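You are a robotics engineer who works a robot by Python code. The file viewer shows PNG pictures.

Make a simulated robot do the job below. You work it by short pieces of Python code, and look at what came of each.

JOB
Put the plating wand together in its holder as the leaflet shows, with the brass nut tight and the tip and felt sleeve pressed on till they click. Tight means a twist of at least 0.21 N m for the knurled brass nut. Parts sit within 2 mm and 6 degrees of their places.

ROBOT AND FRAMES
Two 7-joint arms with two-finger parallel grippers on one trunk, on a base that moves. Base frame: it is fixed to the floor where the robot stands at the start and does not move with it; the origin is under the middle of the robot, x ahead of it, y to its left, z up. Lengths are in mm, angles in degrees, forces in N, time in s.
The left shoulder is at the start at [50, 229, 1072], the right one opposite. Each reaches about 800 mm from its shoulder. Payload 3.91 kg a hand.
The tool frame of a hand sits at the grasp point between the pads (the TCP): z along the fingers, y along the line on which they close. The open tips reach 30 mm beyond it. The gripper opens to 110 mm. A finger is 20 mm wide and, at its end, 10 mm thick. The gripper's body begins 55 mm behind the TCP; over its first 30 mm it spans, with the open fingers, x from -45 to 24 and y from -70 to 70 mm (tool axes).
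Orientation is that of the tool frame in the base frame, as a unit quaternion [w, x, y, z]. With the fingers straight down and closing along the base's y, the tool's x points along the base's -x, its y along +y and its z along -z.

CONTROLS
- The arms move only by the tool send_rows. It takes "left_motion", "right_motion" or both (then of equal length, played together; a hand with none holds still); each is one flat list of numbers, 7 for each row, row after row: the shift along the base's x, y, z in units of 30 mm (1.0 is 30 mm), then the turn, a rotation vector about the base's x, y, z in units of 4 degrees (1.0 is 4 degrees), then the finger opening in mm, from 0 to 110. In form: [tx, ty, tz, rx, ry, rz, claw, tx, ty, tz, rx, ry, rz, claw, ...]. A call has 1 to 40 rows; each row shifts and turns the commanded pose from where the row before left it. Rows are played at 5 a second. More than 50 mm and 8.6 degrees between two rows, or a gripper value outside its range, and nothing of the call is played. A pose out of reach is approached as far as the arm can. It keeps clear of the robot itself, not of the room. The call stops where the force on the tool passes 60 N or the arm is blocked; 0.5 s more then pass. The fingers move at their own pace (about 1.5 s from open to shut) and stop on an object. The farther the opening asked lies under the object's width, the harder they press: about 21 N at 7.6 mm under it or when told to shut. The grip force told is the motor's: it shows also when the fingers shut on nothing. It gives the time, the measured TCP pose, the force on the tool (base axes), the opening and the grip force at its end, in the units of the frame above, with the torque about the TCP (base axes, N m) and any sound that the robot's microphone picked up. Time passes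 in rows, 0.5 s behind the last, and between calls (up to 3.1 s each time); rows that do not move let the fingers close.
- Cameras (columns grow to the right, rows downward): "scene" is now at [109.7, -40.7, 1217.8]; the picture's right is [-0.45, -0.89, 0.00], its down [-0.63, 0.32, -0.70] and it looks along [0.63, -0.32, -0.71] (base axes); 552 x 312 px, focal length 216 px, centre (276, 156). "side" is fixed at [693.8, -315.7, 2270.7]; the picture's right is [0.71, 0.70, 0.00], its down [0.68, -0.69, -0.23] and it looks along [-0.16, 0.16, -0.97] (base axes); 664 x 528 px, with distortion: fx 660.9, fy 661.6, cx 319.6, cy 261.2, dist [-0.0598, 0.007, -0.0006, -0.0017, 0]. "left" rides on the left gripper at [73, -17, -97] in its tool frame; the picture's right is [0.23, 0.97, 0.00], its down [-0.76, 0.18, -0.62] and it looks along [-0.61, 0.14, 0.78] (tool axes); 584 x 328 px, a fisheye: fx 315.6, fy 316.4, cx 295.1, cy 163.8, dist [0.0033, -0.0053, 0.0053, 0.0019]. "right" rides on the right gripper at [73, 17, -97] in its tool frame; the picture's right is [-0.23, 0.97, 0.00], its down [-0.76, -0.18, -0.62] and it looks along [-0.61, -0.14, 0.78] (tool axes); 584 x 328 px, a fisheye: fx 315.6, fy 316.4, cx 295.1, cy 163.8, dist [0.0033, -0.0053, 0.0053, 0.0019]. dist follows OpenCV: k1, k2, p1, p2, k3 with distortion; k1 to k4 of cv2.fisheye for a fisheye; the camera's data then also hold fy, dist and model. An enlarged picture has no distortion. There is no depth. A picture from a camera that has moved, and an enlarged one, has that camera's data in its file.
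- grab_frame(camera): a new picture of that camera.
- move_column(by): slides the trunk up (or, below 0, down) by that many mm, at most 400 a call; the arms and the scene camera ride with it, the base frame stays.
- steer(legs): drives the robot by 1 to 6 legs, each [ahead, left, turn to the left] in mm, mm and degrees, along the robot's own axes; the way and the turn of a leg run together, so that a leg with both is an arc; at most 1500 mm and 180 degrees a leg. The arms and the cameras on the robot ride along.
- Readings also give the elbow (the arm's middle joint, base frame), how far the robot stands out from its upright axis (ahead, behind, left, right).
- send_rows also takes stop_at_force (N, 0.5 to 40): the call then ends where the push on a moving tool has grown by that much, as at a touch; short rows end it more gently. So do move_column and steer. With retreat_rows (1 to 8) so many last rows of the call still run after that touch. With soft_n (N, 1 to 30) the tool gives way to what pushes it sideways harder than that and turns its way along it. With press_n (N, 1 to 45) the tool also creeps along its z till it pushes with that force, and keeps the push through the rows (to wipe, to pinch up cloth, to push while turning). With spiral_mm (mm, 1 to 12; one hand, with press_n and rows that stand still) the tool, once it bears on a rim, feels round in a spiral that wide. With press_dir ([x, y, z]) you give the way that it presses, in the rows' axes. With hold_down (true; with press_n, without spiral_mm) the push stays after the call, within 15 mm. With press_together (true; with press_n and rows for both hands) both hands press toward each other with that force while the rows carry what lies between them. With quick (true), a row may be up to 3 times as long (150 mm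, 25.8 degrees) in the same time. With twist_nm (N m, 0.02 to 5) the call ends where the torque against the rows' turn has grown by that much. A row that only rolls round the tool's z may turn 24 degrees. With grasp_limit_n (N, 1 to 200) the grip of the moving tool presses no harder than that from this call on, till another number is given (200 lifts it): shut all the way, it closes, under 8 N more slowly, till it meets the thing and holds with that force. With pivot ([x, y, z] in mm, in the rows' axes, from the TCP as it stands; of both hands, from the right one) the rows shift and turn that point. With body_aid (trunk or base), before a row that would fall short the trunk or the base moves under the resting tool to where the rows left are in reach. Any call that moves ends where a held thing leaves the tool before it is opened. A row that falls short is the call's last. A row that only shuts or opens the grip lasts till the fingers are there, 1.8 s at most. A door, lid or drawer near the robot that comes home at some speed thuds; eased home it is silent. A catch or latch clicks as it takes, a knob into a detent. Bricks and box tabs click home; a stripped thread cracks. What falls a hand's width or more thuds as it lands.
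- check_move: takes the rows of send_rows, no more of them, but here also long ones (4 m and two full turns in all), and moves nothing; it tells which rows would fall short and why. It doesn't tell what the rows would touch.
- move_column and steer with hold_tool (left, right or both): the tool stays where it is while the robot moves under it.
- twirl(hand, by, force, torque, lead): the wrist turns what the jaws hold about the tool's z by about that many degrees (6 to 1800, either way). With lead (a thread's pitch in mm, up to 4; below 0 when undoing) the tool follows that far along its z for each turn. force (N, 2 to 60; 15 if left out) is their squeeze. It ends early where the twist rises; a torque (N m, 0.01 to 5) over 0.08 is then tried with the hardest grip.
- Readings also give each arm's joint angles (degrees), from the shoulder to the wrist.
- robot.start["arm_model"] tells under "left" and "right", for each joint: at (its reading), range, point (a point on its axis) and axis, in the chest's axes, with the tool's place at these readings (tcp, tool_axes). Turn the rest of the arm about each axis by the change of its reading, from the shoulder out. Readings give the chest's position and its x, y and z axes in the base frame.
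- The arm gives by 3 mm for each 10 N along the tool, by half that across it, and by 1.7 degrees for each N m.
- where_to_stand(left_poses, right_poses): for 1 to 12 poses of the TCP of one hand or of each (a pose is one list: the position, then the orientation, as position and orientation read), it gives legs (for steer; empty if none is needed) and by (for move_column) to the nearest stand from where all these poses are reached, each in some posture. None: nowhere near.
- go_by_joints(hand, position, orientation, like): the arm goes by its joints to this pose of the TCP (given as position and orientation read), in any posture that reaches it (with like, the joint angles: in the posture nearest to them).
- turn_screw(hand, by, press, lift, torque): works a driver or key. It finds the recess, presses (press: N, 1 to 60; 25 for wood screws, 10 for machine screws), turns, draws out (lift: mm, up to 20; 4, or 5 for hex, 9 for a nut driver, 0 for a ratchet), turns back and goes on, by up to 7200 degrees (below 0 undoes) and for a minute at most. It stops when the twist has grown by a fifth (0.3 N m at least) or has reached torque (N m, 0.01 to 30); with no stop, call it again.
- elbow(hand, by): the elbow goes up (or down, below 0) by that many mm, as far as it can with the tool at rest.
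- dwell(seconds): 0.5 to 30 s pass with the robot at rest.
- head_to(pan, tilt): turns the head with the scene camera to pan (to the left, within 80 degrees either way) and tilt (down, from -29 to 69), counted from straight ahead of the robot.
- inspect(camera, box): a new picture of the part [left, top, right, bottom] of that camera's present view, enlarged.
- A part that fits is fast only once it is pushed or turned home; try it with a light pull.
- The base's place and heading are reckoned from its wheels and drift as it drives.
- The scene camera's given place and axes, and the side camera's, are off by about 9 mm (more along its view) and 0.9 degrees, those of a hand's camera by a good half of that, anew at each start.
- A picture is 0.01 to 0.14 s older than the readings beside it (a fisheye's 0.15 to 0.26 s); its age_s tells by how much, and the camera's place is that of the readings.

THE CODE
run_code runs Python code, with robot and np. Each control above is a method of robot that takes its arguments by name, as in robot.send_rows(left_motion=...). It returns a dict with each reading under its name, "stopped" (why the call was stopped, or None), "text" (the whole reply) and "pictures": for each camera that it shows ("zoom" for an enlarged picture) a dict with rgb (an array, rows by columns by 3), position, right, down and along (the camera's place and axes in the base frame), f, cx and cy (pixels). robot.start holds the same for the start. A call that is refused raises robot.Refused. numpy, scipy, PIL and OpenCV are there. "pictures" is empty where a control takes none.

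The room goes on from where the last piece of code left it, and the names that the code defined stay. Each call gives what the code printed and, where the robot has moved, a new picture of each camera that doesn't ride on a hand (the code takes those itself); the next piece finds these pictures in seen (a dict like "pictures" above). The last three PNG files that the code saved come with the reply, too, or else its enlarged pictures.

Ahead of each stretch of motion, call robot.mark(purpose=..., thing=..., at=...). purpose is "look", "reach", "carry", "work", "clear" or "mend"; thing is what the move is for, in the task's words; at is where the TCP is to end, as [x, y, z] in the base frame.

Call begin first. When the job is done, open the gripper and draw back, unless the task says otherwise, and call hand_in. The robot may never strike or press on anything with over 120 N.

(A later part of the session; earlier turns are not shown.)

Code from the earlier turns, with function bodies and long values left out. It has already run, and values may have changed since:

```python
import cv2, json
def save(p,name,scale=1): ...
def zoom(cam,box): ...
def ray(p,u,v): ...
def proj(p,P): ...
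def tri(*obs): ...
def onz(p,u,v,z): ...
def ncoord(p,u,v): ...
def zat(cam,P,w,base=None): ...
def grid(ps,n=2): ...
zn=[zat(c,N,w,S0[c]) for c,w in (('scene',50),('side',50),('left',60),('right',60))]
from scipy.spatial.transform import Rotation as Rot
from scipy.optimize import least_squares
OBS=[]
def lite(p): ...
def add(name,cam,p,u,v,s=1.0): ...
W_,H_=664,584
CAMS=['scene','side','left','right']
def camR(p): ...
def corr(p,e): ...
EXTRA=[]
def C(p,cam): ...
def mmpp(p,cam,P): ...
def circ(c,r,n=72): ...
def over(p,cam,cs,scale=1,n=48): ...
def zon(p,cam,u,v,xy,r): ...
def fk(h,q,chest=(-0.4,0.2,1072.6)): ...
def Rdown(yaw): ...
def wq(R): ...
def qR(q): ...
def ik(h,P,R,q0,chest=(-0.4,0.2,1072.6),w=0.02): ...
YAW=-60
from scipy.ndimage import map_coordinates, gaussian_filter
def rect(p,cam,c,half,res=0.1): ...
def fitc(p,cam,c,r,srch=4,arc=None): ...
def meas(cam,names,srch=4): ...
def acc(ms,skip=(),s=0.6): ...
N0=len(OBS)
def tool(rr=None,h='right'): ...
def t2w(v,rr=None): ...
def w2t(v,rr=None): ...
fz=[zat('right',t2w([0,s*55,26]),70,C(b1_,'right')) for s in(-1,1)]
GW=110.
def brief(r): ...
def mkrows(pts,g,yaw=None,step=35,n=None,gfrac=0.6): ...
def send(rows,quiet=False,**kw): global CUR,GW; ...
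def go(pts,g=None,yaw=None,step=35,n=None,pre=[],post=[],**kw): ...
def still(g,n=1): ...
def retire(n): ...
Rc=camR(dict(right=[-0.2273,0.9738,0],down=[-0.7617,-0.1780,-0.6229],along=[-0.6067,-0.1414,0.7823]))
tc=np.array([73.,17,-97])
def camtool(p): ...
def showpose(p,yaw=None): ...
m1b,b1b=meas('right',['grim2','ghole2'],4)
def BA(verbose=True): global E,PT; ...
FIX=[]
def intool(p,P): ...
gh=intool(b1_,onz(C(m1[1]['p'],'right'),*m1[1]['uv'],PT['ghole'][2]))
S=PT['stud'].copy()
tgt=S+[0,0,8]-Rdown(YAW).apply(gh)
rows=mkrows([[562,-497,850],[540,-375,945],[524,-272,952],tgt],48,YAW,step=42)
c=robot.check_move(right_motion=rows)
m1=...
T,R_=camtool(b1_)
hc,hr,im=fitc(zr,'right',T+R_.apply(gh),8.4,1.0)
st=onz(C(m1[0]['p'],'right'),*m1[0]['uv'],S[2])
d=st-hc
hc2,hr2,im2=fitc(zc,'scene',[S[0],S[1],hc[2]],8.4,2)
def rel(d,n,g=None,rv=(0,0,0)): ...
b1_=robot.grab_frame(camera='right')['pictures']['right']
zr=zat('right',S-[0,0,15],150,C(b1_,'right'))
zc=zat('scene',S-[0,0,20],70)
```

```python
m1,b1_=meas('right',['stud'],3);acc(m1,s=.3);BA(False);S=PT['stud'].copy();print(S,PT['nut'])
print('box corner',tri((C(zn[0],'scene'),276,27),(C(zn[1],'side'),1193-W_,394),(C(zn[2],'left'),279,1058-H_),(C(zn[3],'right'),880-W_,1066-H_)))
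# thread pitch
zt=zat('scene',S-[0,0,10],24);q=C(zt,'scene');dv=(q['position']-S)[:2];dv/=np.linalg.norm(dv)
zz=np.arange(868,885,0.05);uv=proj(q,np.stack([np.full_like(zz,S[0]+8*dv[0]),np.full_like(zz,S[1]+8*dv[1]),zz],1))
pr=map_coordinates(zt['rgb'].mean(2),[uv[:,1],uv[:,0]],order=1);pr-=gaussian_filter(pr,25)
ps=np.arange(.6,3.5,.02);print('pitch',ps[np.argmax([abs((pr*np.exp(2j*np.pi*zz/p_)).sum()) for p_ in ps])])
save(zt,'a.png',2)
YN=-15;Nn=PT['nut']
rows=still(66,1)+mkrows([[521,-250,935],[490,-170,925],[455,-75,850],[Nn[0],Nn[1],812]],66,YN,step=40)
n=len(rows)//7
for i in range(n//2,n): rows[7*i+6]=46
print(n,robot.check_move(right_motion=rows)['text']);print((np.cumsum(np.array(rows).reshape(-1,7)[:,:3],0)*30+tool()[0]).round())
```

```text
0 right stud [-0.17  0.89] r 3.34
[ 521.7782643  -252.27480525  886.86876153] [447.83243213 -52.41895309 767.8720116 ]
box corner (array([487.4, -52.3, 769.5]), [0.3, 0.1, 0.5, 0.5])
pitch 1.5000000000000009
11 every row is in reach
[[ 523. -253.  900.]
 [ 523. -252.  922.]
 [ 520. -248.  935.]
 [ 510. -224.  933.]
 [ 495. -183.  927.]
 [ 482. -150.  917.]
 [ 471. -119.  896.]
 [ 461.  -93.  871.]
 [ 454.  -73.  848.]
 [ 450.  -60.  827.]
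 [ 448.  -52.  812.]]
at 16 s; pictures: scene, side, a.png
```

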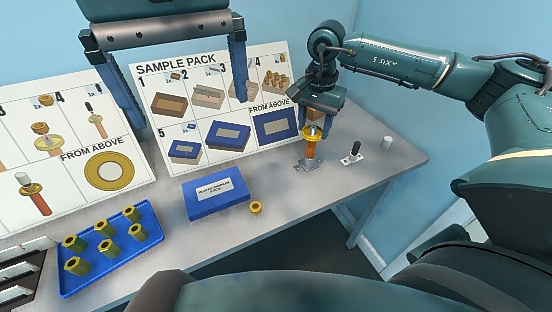

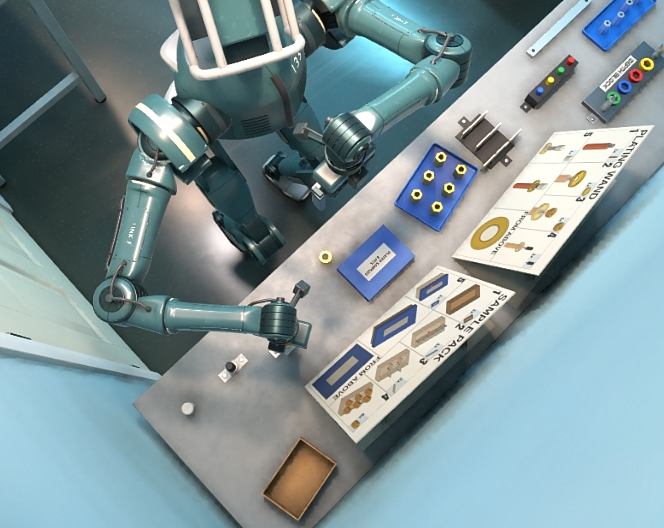

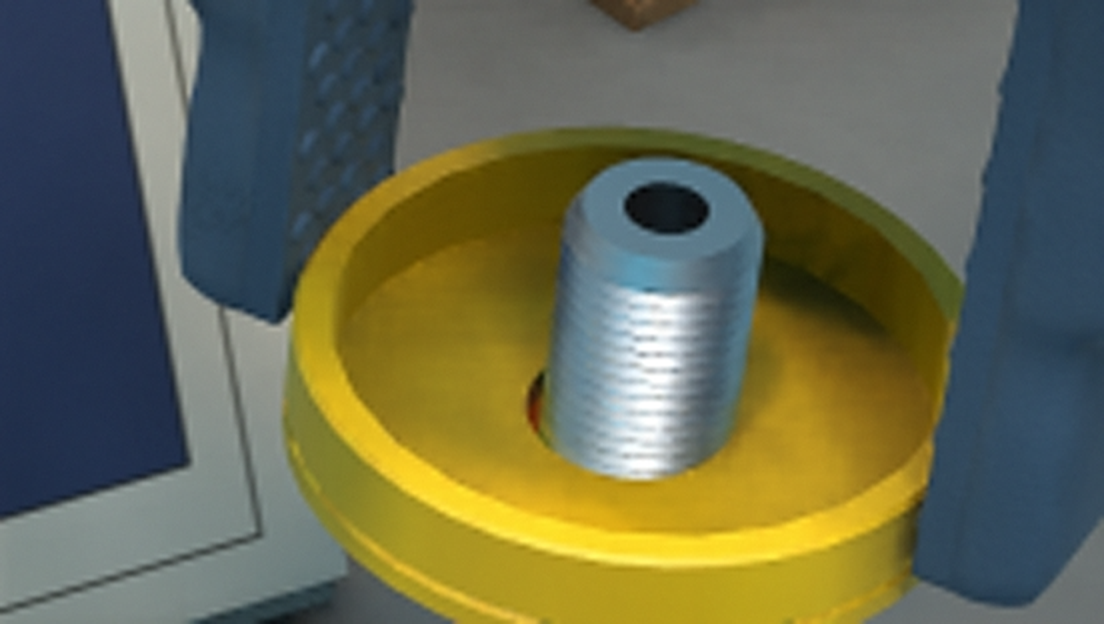

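```python
robot.mark(purpose='clear',thing='yellow guard disc',at=[522,-252,932])
send(still(68,1)+rel([0,0,32],2,68),quiet=True)
robot.mark(purpose='reach',thing='brass nut',at=[448,-52.5,789])
rows=mkrows([[490,-170,922],[455,-72,850],[Nn[0],Nn[1],810]],46,YN,step=40)
send(rows)
m1,b1_=meas('right',['nut'],4);showpose(b1_,YN);m2,b2_=meas('scene',['stud','nut'],3)
zc=zat('scene',S-[0,0,20],60)
save(grid([m['im'] for m in m1+m2]+[zc],4),'a.png');save(b1_,'b.png',2)
```

```text
clock: 20.0
right_position: [447.3, -53.1, 810.1]
right_orientation: [0.001, 0.129, 0.992, -0.003]
right_force: [0.3, -0.6, 0.0]
right_wrist_torque: [0.0, 0.02, -0.02]
right_gripper_width: 45.3
right_grasp_force: 0.1
right_joint angles: [74.5, 37.5, -86.9, 116.3, -103.9, 90.1, -86.6]
right_elbow: [372.0, -344.5, 1005.2]
right joints allow a turn about the tool's z of: [270.0, -80.0]
chest position: [69.4, 59.8, 1073.2]
0 right nut [-1.47  1.25] r 8.27
camTCP [446.4 -52.4 810.2] rot err [-0.32 -0.04  0.12]
0 scene stud [-2.42 -1.27] r 3.29
1 scene nut [ 0.24 -0.1 ] r 8.31
cell 552 312
at 20 s; pictures: scene, side, b.png
```

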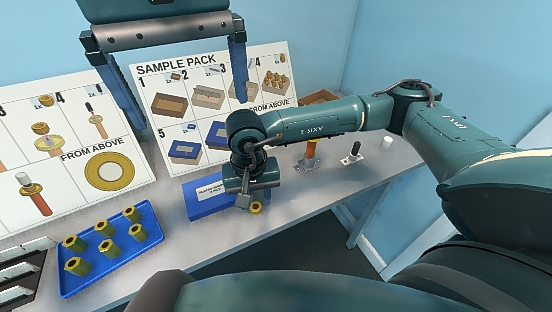

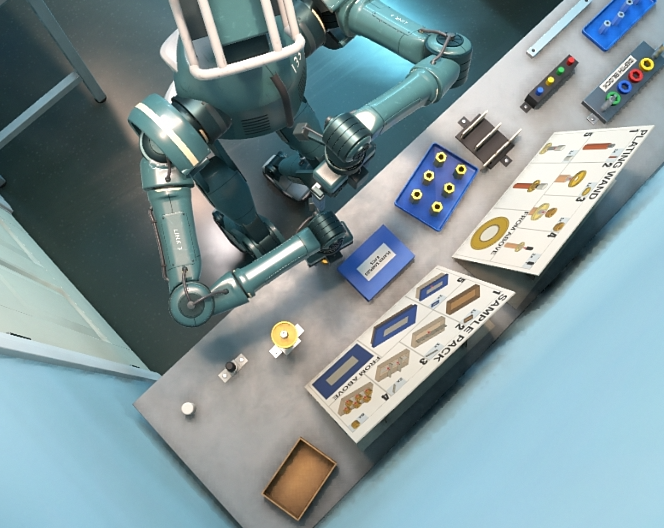

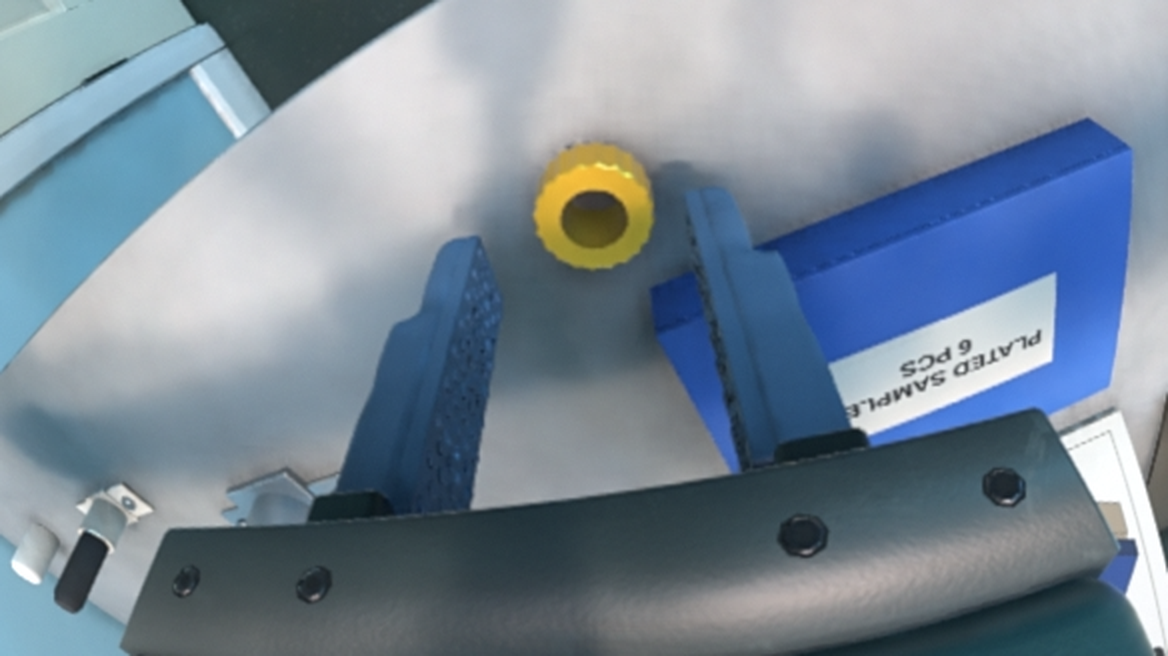

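```python
acc(m1,s=.3);BA(False);print(E['right'].round(2),PT['nut'],PT['stud'])
T,R_=camtool(b1_);nn_=onz(C(m1[0]['p'],'right'),*m1[0]['uv'],PT['nut'][2]);d=nn_+[0,0,20.5]-T
rv=np.degrees((Rdown(YN)*R_.inv()).as_rotvec());print(d,rv)
send(rel(d,3,45,rv),quiet=True)
m0,b0_=meas('right',['nut'],3);showpose(b0_,YN);e_=intool(b0_,onz(C(m0[0]['p'],'right'),*m0[0]['uv'],PT['nut'][2]));print('nut in tool',e_)
if abs(e_[0])<0.9 and abs(e_[1])<2:
    send(still(20,1),grasp_limit_n=20)
    m1,b1_=meas('right',['nut'],3);showpose(b1_,YN);nh=intool(b1_,onz(C(m1[0]['p'],'right'),*m1[0]['uv'],PT['nut'][2]));print('nut in tool',nh)
zr=zat('right',PT['nut'],130,C(b0_,'right'));zc=zat('scene',PT['nut'],50)
save(grid([zr,zc],2),'a.png')
```

```text
[-0.05 -3.17  3.51 -0.14  0.12 -0.19] [447.38536801 -51.91317697 766.77063916] [ 521.66811595 -252.27548469  886.24540715]
[  0.44671677   0.92219778 -22.94553216] [ 0.32145926  0.04004364 -0.11762049]
0 right nut [0.97 0.94] r 8.28
camTCP [448.8 -49.9 786.6] rot err [0.4  0.18 0.02]
nut in tool [ 0.0321041  -1.26882044 19.74513423]
clock: 21.8
right_position: [448.7, -51.0, 785.7]
right_orientation: [-0.002, 0.13, 0.992, 0.003]
right_force: [0.5, -0.4, -0.8]
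right_mean force: [0.06, -0.22, 0.42]
right_wrist_torque: [-0.01, 0.0, 0.0]
right_gripper_width: 28.6
right_grasp_force: 17.0
right_joint angles: [72.1, 37.2, -88.2, 114.7, -106.4, 87.4, -87.4]
right_elbow: [367.1, -342.9, 991.5]
right joints allow a turn about the tool's z of: [270.0, -80.0]
chest position: [69.4, 59.8, 1073.1]
0 right nut [1.55 1.49] r 8.39
camTCP [448.7 -50.1 786.5] rot err [0.37 0.19 0.02]
nut in tool [-0.38221076 -0.38307002 19.7463919 ]
cell 584 584
at 22 s; pictures: scene, side, a.png
```

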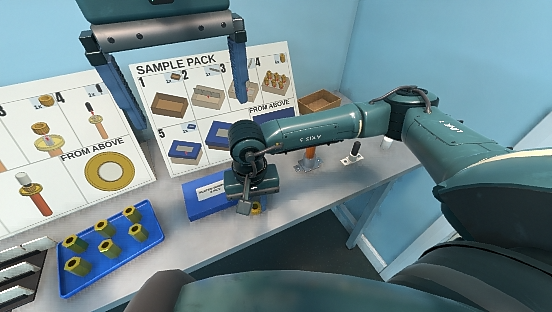

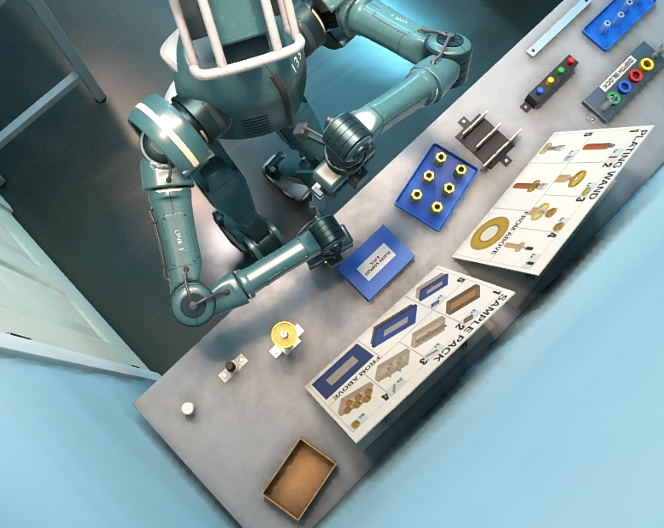

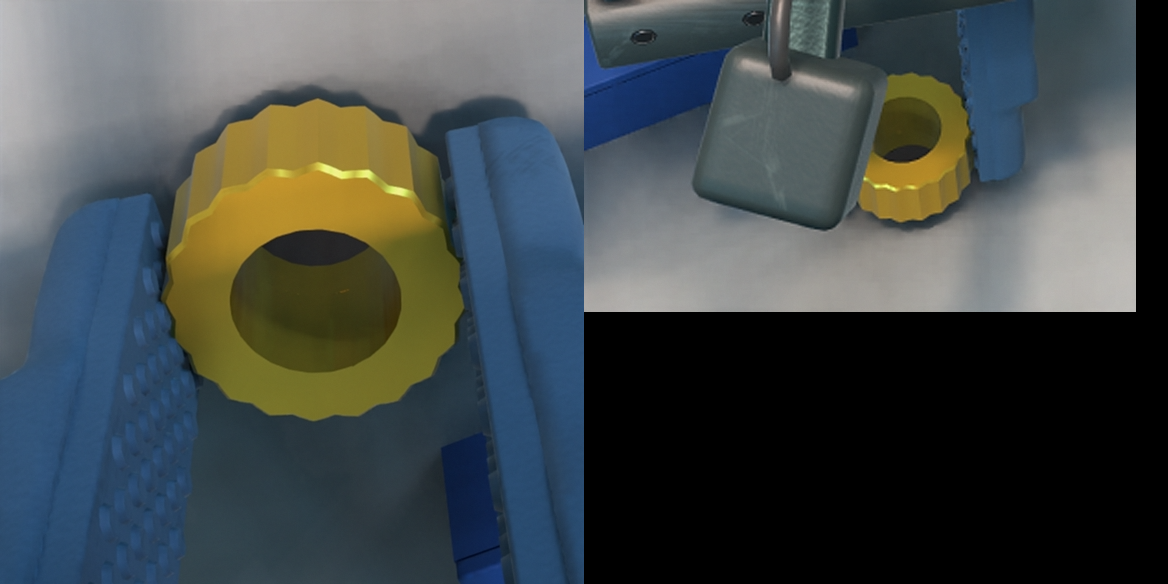

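```python
acc(m0,s=.3);BA(False);S=PT['stud'].copy();print(S,PT['nut'])
robot.mark(purpose='carry',thing='brass nut',at=[float(S[0]),float(S[1]),918.])
rows=mkrows([[452,-62,835],[490,-170,940],[S[0],S[1],960]],20,YN,step=42)
c=robot.check_move(right_motion=rows);print(c['text'],len(rows)//7)
if 'every row' in c['text']:
    send(rows)
    m1,b1_=meas('right',['stud'],3);showpose(b1_,YN)
    T,R_=camtool(b1_);zr=zat('right',T+R_.apply([0,0,40]),140,C(b1_,'right'));zc=zat('scene',S+[0,0,20],70)
    hc,hr,im=fitc(zr,'right',T+R_.apply(nh),8.3,1.5);print(hc,hr,intool(b1_,hc))
    st=onz(C(m1[0]['p'],'right'),*m1[0]['uv'],S[2]);d=st-hc;print('stud-hole',d)
    save(grid([zr,zc,m1[0]['im'],im],2),'a.png')
```

```text
[ 521.78078226 -252.1342511   886.3199717 ] [447.67706    -51.54531738 766.79085977]
every row is in reach 10
clock: 24.2
right_position: [521.1, -254.0, 960.8]
right_orientation: [0.001, 0.131, 0.991, 0.0]
right_force: [0.3, -0.5, -1.1]
right_wrist_torque: [-0.02, 0.0, 0.0]
right_gripper_width: 28.6
right_grasp_force: 17.5
right_joint angles: [87.7, 60.4, -72.8, 101.4, -88.2, 105.1, -124.0]
right_elbow: [290.6, -429.6, 1076.4]
right joints allow a turn about the tool's z of: [290.0, -40.0]
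chest position: [69.4, 59.7, 1073.1]
0 right stud [-0.13 -3.42] r 3.35
camTCP [ 520.1 -253.3  962. ] rot err [-0.02  0.01  0.05]
[ 520.44017419 -253.77756963  942.26137821] 8.417085362630438 [-0.4199989  -0.37875802 19.74639002]
stud-hole [  1.25982581  -1.82243037 -55.96137821]
cell 584 584
at 24 s; pictures: scene, side, a.png
```

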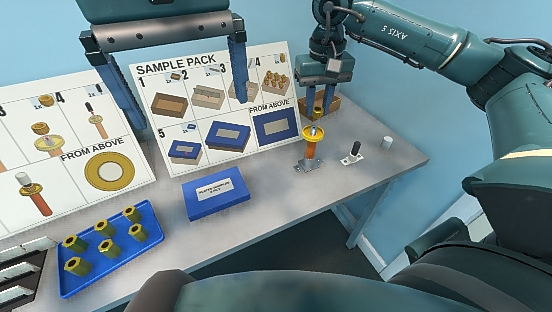

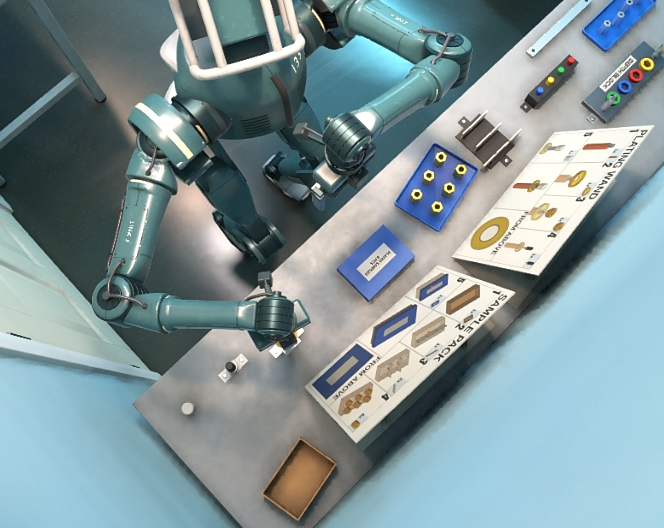

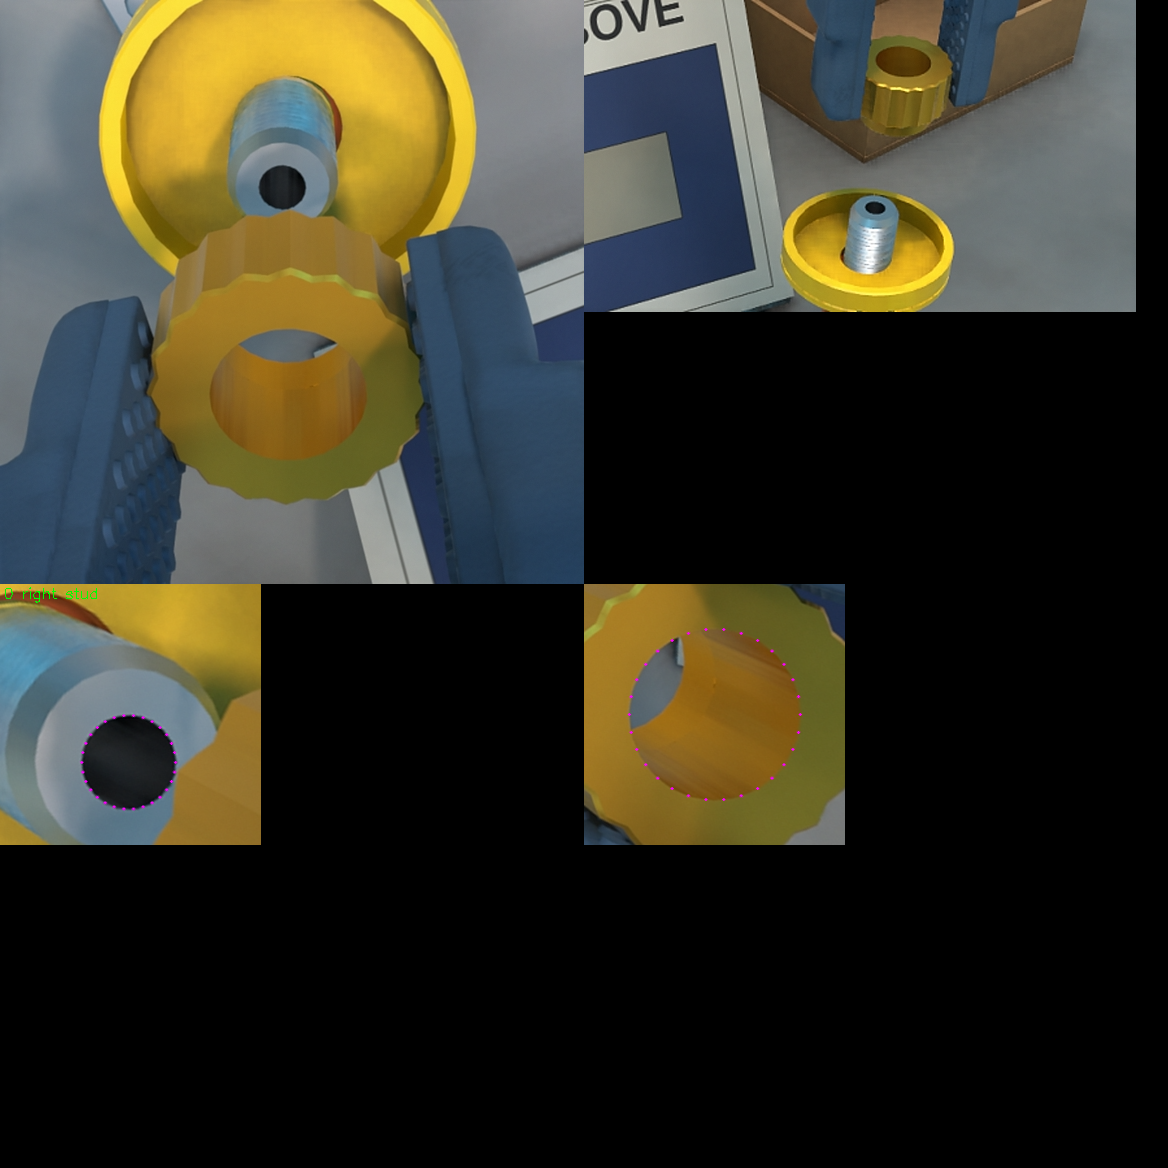

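```python
m2,b2_=meas('scene',['stud','b1','b2','b3','tip'],3)
o=[o for o in OBS if o[0]=='stud' and o[1]=='scene'][-1];print('earlier',onz(C(o[2],'scene'),o[3],o[4],S[2])-S)
for n in('b1','b2','b3','tip'):
    o=[o for o in OBS if o[0]==n and o[1]=='scene'][-1];print('earlier',n,(onz(C(o[2],'scene'),o[3],o[4],PT[n][2])-PT[n]).round(2))
hc2,hr2,im2=fitc(zc,'scene',[S[0],S[1],941.5],8.3,4);print('scene nut',hc2,hr2)
for o in OBS:
    if o[0]=='stud': print(o[1],onz(C(o[2],o[1]),o[3],o[4],S[2]))
zh=zat('scene',[S[0],S[1],790],35)
save(grid([m['im'] for m in m2]+[im2],6),'a.png');save(zh,'b.png',2)
```

```text
0 scene stud [ 0.12 -0.21] r 3.31
1 scene b1 [ 0.72 -0.29] r 4.29
2 scene b2 [ 0.26 -0.22] r 4.4
3 scene b3 [ 0.17 -0.46] r 4.31
4 scene tip [ 0.18 -0.32] r 7.05
earlier [ 0.31921774 -0.3657489  -0.0199717 ]
earlier b1 [ 0.26 -0.72  0.02]
earlier b2 [ 0.22 -0.24 -0.03]
earlier b3 [ 0.06 -0.55  0.03]
earlier tip [ 0.16 -0.39  0.03]
scene nut [ 521.82646591 -254.31473628  941.5       ] 8.345819313030061
scene [ 522.8 -251.3  886.3]
side [ 523.2 -251.3  886.3]
right [ 523.4 -251.2  886.3]
right [ 521.9 -251.8  886.3]
scene [ 522.1 -252.5  886.3]
left [ 522.3 -253.   886.3]
right [ 521.  -251.4  886.3]
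right [ 522.  -253.   886.3]
cell 261 261
at 24 s; pictures: a.png, b.png
```

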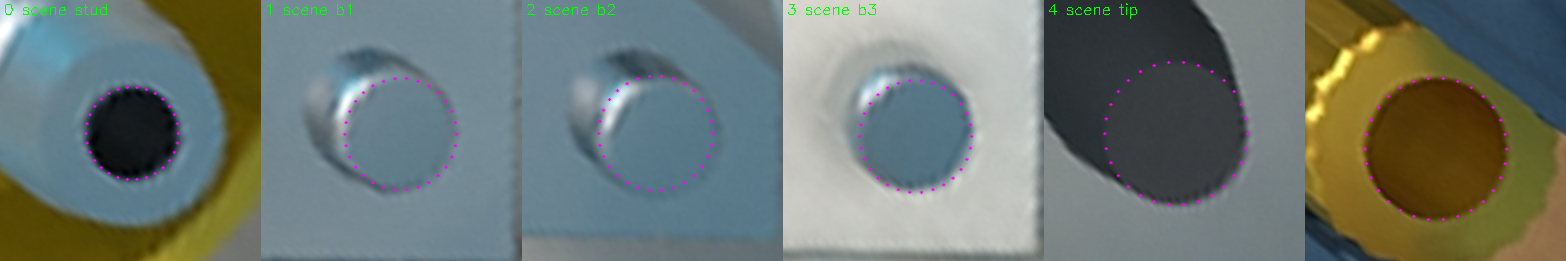

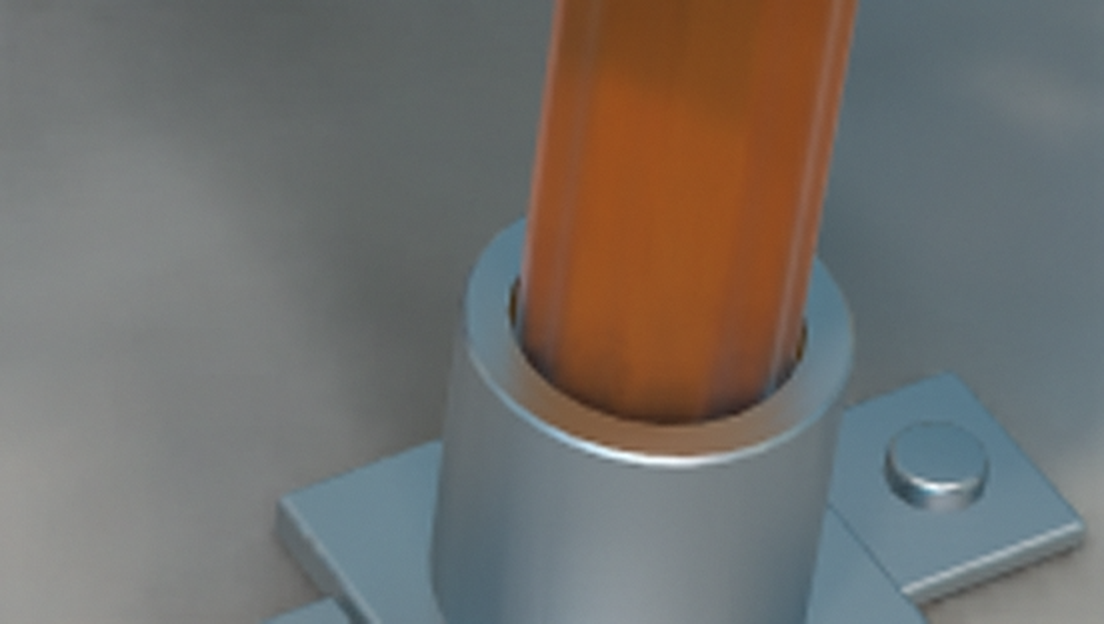

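```python
m1,b1_=meas('right',['stud'],4);showpose(b1_,YN);print(b1_['age_s'],m1[0]['p']['age_s'])
CUR=robot.dwell(seconds=0.5);brief(CUR)
m1,b1_=meas('right',['stud'],4);showpose(b1_,YN);print(b1_['age_s'],m1[0]['p']['age_s'])
T,R_=camtool(b1_);zr=zat('right',T+R_.apply([0,0,40]),140,C(b1_,'right'));zc=zat('scene',S+[0,0,20],70)
hc,hr,im=fitc(zr,'right',T+R_.apply(nh),8.3,1.5);print(hc,hr,intool(b1_,hc))
st=onz(C(m1[0]['p'],'right'),*m1[0]['uv'],S[2]);d=st-hc;print('stud-hole',d)
hc2,hr2,im2=fitc(zc,'scene',[S[0],S[1],hc[2]],8.3,4);print('scene nut',hc2,hr2)
```

```text
0 right stud [-0.12 -3.43] r 3.36
camTCP [ 520.1 -253.3  962. ] rot err [-0.02  0.01  0.05]
0.2 0.2
clock: 24.7
right_position: [520.9, -253.5, 960.6]
right_orientation: [0.001, 0.131, 0.991, -0.001]
right_force: [-0.1, 0.3, -0.6]
right_mean force: [0.12, -0.05, -0.88]
right_wrist_torque: [-0.02, -0.01, 0.03]
right_gripper_width: 28.6
right_grasp_force: 17.5
right_joint angles: [87.7, 60.4, -72.9, 101.5, -88.2, 105.0, -123.9]
right_elbow: [290.6, -429.6, 1076.4]
chest position: [69.4, 59.8, 1073.1]
0 right stud [-0.12  0.58] r 3.32
camTCP [ 521.1 -252.8  960.5] rot err [-0.1  -0.18  0.02]
0.208 0.208
[ 521.48577253 -253.28442228  940.72823164] 8.42616923766394 [-0.4094386  -0.38397725 19.74648835]
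stud-hole [  0.21422747   1.68442228 -54.42823164]
scene nut [ 522.47334246 -254.50687828  940.72823164] 8.362812803488627
at 25 s; pictures: scene, side, 174_zoom.png, 175_zoom.png, 177_zoom.png
```

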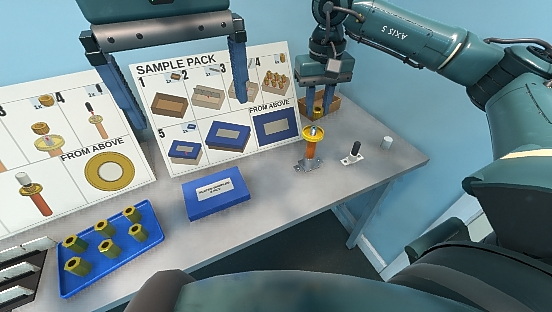

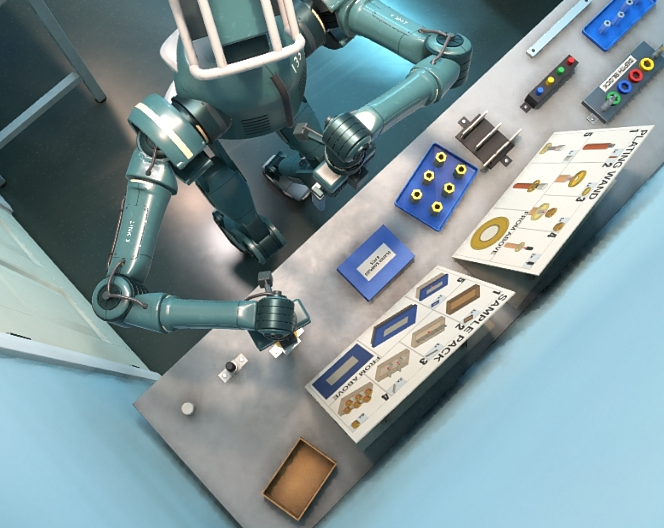

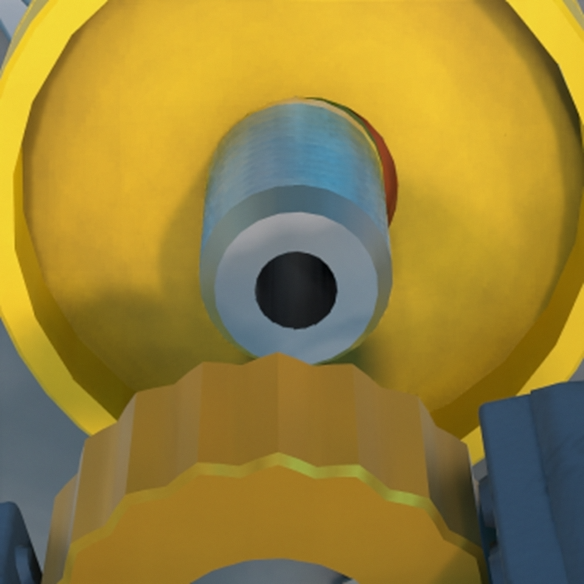

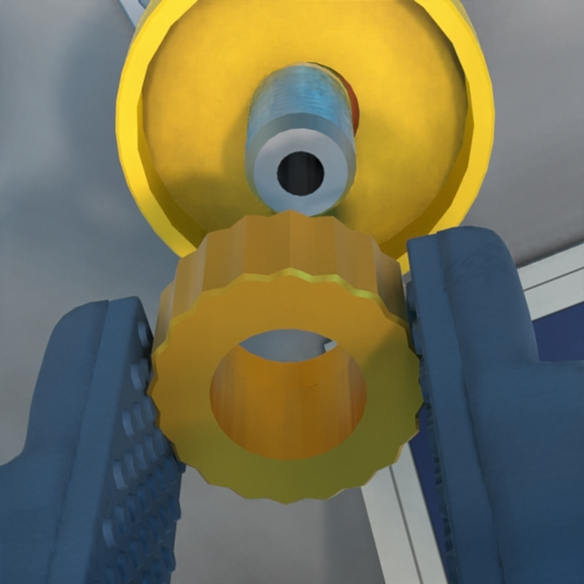

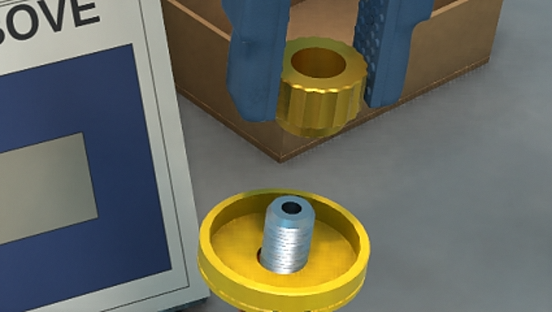

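```python
print([(i,o[0],o[1]) for i,o in enumerate(OBS) if i>=61])
idx=[i for i,o in enumerate(OBS) if i>=64]
keep=[i for i in idx if OBS[i][0]=='stud'][-1]
OBS[:]=OBS[:64]+[OBS[keep]];EXTRA.clear()
acc(m1,s=.3);m2,b2_=meas('scene',['stud','b1','b2','b3','tip'],3);acc(m2)
PT['held']=hc.copy();add('held','right',zr,*proj(C(zr,'right'),hc),.3);add('held','scene',zc,*proj(C(zc,'scene'),hc2),.6)
BA();S=PT['stud'].copy()
uvh=OBS[-2][3:5]
for dz in(-1,0,1):
    hc,hr,im=fitc(zr,'right',onz(C(zr,'right'),*uvh,PT['held'][2]+dz),8.3,1);hc2,hr2,im2=fitc(zc,'scene',[S[0],S[1],hc[2]],8.3,4)
    print(dz,hc.round(2),round(hr,3),hc2.round(2),round(hr2,3),intool(b1_,hc).round(2))
print('stud by hand',onz(C(m1[0]['p'],'right'),*m1[0]['uv'],S[2]),'scene',onz(C(m2[0]['p'],'scene'),*m2[0]['uv'],S[2]))
save(im,'a.png')
```

```text
[(61, 'grim', 'right'), (62, 'ghole', 'right'), (63, 'slv', 'right'), (64, 'grim2', 'right'), (65, 'ghole2', 'right'), (66, 'ghole2', 'right'), (67, 'stud', 'right'), (68, 'stud', 'right'), (69, 'nut', 'right'), (70, 'nut', 'right')]
0 scene stud [ 0.17 -0.3 ] r 3.32
1 scene b1 [ 0.51 -0.27] r 4.07
2 scene b2 [ 0.23 -0.32] r 4.38
3 scene b3 [ 0.23 -0.54] r 4.31
4 scene tip [ 0.13 -0.44] r 7.06
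cost 46.4 base [ 1.01  0.84 -0.02]
scene [-3.470e+00  1.420e+00 -1.153e+01  1.000e-02 -5.900e-01 -2.400e-01] [1.28 1.4  1.5  0.14 0.12 0.11]
side [-1.2  -2.99  3.96 -0.38 -0.02 -0.18] [3.02 3.09 3.3  0.13 0.13 0.14]
left [-0.27  2.12  1.67  0.14 -0.13  0.25] [1.1  1.05 1.3  0.12 0.13 0.12]
right [-0.04 -3.32  3.47 -0.2   0.09 -0.14] [0.44 0.41 0.72 0.11 0.11 0.11]
b1 [ 522.4 -216.7  753.5] [0.7 0.6 1.4]
b2 [ 521.2 -288.6  753. ] [0.6 0.6 1.4]
b3 [ 480.3 -356.1  753.7] [0.5 0.6 1.4]
b4 [ 479.4 -408.5  753.5] [0.6 0.7 1.4]
ghole [ 555.6 -449.7  750.2] [0.6 0.8 1.5]
grim [ 555.6 -449.7  757.8] [0.6 0.8 1.5]
held [ 521.3 -253.8  941.8] [0.7 0.6 1.2]
nut [448.  -52.6 768.1] [0.9 0.8 1.4]
slv [ 477.1 -512.9  783.5] [0.7 1.  1.4]
stud [ 521.8 -252.4  887. ] [0.5 0.5 1. ]
tip [ 479.9 -382.1  817.5] [0.5 0.6 1.2]
big [(27, 'grim', 'left', np.float64(4.1))]
-1 [ 521.45 -253.32  940.8 ] 8.422 [ 522.89 -255.02  940.8 ] 8.344 [-0.39 -0.43 19.67]
0 [ 520.84 -253.01  941.8 ] 8.349 [ 521.67 -254.06  941.8 ] 8.323 [ 0.28 -0.28 18.67]
1 [ 520.25 -252.68  942.8 ] 8.272 [ 520.44 -253.06  942.8 ] 8.285 [ 0.94 -0.13 17.67]
stud by hand [ 521.4 -251.5  887. ] scene [ 521.9 -252.6  887. ]
at 25 s; pictures: a.png
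```

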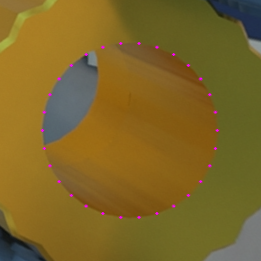

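```python
nh=np.array([0.48,-0.23,18.4])
send(rel([0.65,1.3,-20],2)+rel([0,0,-10],2)+rel([0,0,-24],12),stop_at_force=4)
def look(P,wr=140,wc=60,name='a.png'):
    global b1_,zr,zc
    b1_=robot.grab_frame(camera='right')['pictures']['right'];T,R_=camtool(b1_);print('camTCP',T.round(1),'z axis',R_.apply([0,0,1]).round(4))
    zr=zat('right',P,wr,C(b1_,'right'));zc=zat('scene',P,wc,C(robot.grab_frame(camera='scene')['pictures']['scene'],'scene'))
    save(grid([zr['rgb'],cv2.resize(zc['rgb'],None,fx=1.87,fy=1.87,interpolation=cv2.INTER_CUBIC)[:,120:-120]],2),name)
look(S)
```

```text
clock: 28.9
right_position: [522.2, -252.5, 911.2]
right_orientation: [0.001, 0.131, 0.991, -0.001]
right_force: [0.0, -1.0, 0.6]
right_wrist_torque: [-0.03, 0.03, 0.03]
right_gripper_width: 28.6
right_grasp_force: 17.2
right_joint angles: [82.0, 61.1, -74.8, 102.8, -92.1, 98.8, -124.1]
right_elbow: [287.2, -431.5, 1057.5]
right joints allow a turn about the tool's z of: [290.0, -40.0]
chest position: [69.3, 59.8, 1073.1]
stopped in row 16 (right hand): the force on the tool changed by as much as was asked; the commanded pose now lies on the row's line, as far along as the tool got
camTCP [ 522.5 -250.6  910.8] z axis [ 0.0017 -0.001  -1.    ]
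cell 792 584
at 29 s; pictures: scene, side, a.png
```

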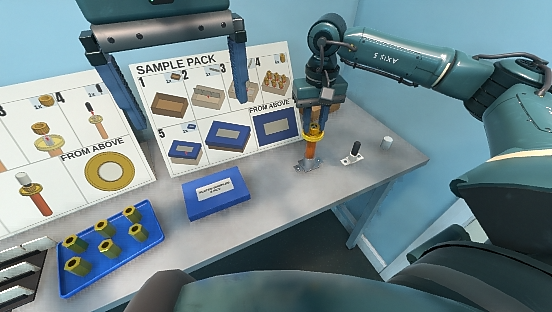

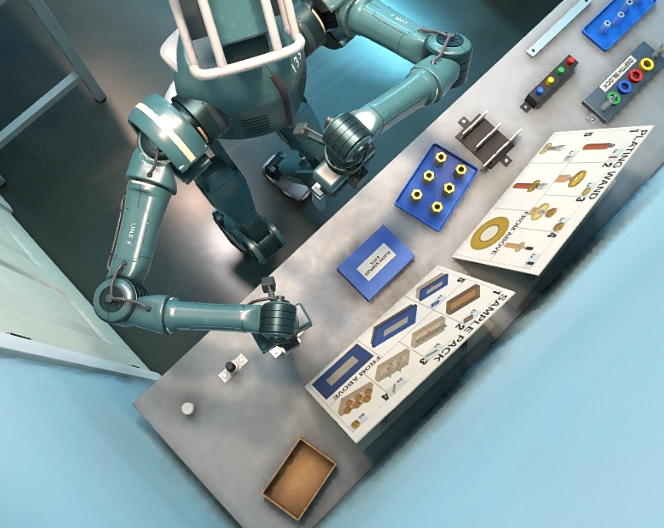

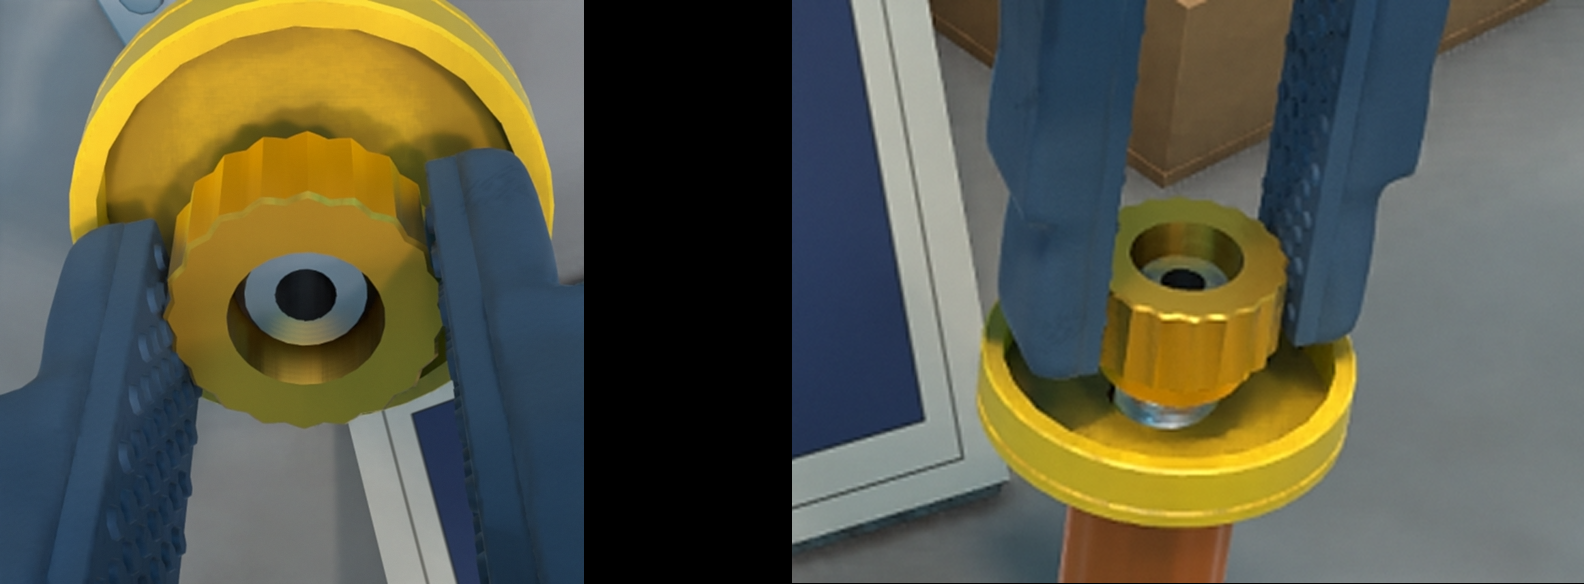

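```python
def nutgap(cam='right'):
    b=robot.grab_frame(camera=cam)['pictures'][cam];p=zat(cam,S,100 if cam=='right' else 30,C(b,cam))
    sc0,r0,i0=fitc(p,cam,S,3.3,2.5);nc,r1,i1=fitc(p,cam,sc0+[0,0,2],8.35,2.5)
    o,d=ray(C(p,cam),*proj(C(p,cam),nc));t=(sc0[:2]-o[:2])@d[:2]/(d[:2]@d[:2]);X=o+t*d
    print('nut top over stud top',round(X[2]-S[2],2),'side',(X-sc0)[:2].round(2),'r',round(r0,2),round(r1,2),'nut in tool',intool(b,X).round(2) if cam=='right' else '')
    return i0,i1
nutgap()
h0=zat('scene',[S[0],S[1],815],45)
robot.mark(purpose='work',thing='brass nut',at=[float(S[0]),float(S[1]),906.])
def roll(deg,n,g,dz=0): return [0,0,dz/30/n,0,0,deg/4/n,g]*n
try:
    send(roll(-255,11,20),press_n=4,twist_nm=0.15)
except robot.Refused as e: print(e)
i0,i1=nutgap();look(S)
h1=zat('scene',[S[0],S[1],815],45);save(grid([h0,h1,i0,i1],2),'b.png')
```

```text
nut top over stud top 4.93 side [0.01 0.02] r 3.32 8.56 nut in tool [ 0.04 -0.3  18.92]
clock: 31.9
right_position: [523.0, -252.4, 910.1]
right_orientation: [-0.004, -0.707, 0.707, 0.001]
right_force: [-2.1, -0.8, 1.8]
right_wrist_torque: [-0.08, 0.17, 0.05]
right_gripper_width: 28.6
right_grasp_force: 17.0
right_joint angles: [75.4, 59.6, -66.4, 102.3, -94.8, 102.7, 130.7]
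right_elbow: [289.6, -425.1, 1036.0]
right joints allow a turn about the tool's z of: [40.0, -300.0]
chest position: [69.2, 59.9, 1073.2]
nut top over stud top 3.92 side [ 0.05 -0.01] r 3.32 8.51 nut in tool [ 0.08 -0.38 18.85]
camTCP [ 523.  -251.2  909.8] z axis [-0.008 -0.004 -1.   ]
cell 792 584
cell 552 312
at 32 s; pictures: scene, side, a.png, b.png
```

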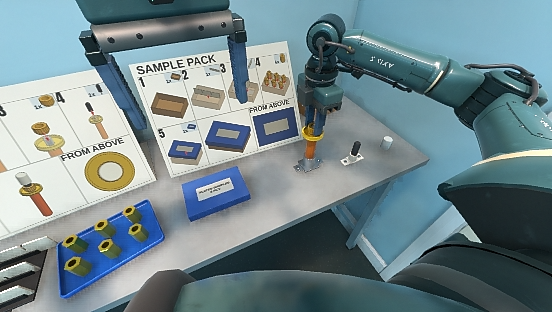

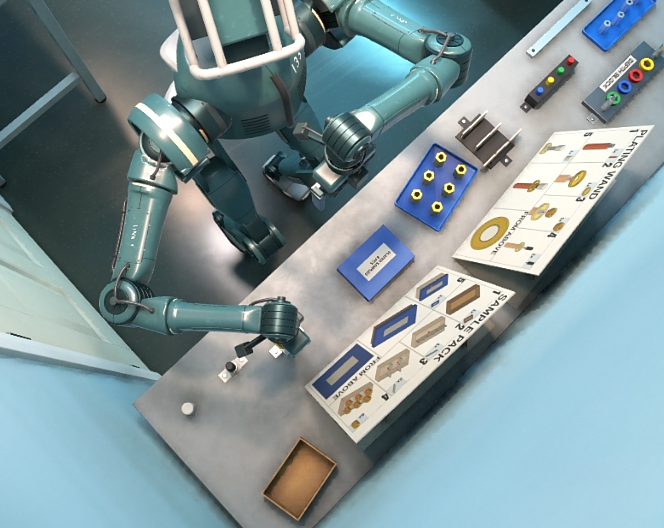

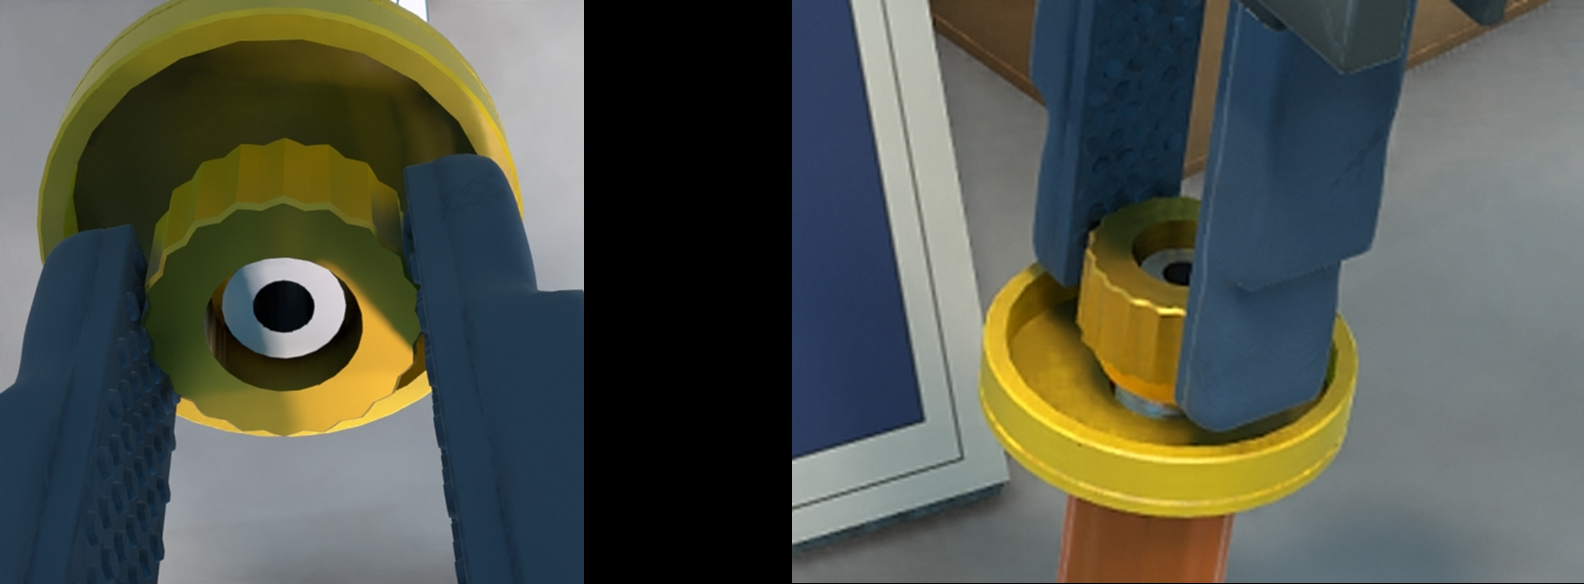

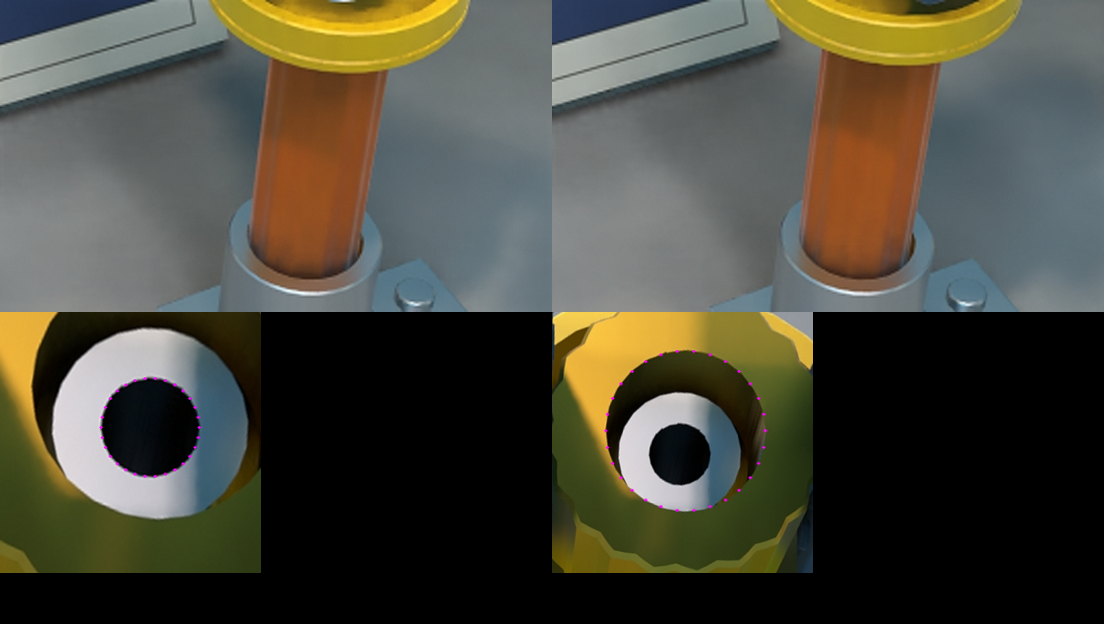

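```python
def rimpos():
    b=robot.grab_frame(camera='scene')['pictures']['scene'];p=zat('scene',S-[0,0,12],40,C(b,'scene'))
    cc,r_,im=fitc(p,'scene',[S[0],S[1],873.5],24.9,3.5,arc=np.linspace(60,230,70));print('rim',(cc-S).round(2),round(r_,2));return im,p
im,p=rimpos()
b=robot.grab_frame(camera='right')['pictures']['right']
zl=zat('left',[S[0],S[1],830],110);zl2=zat('left',[S[0],S[1],788],40)
save(grid([im,p,zl,zl2],2),'a.png')
```

```text
rim [  3.25   1.69 -13.5 ] 25.47
cell 584 584
at 32 s; pictures: a.png
```

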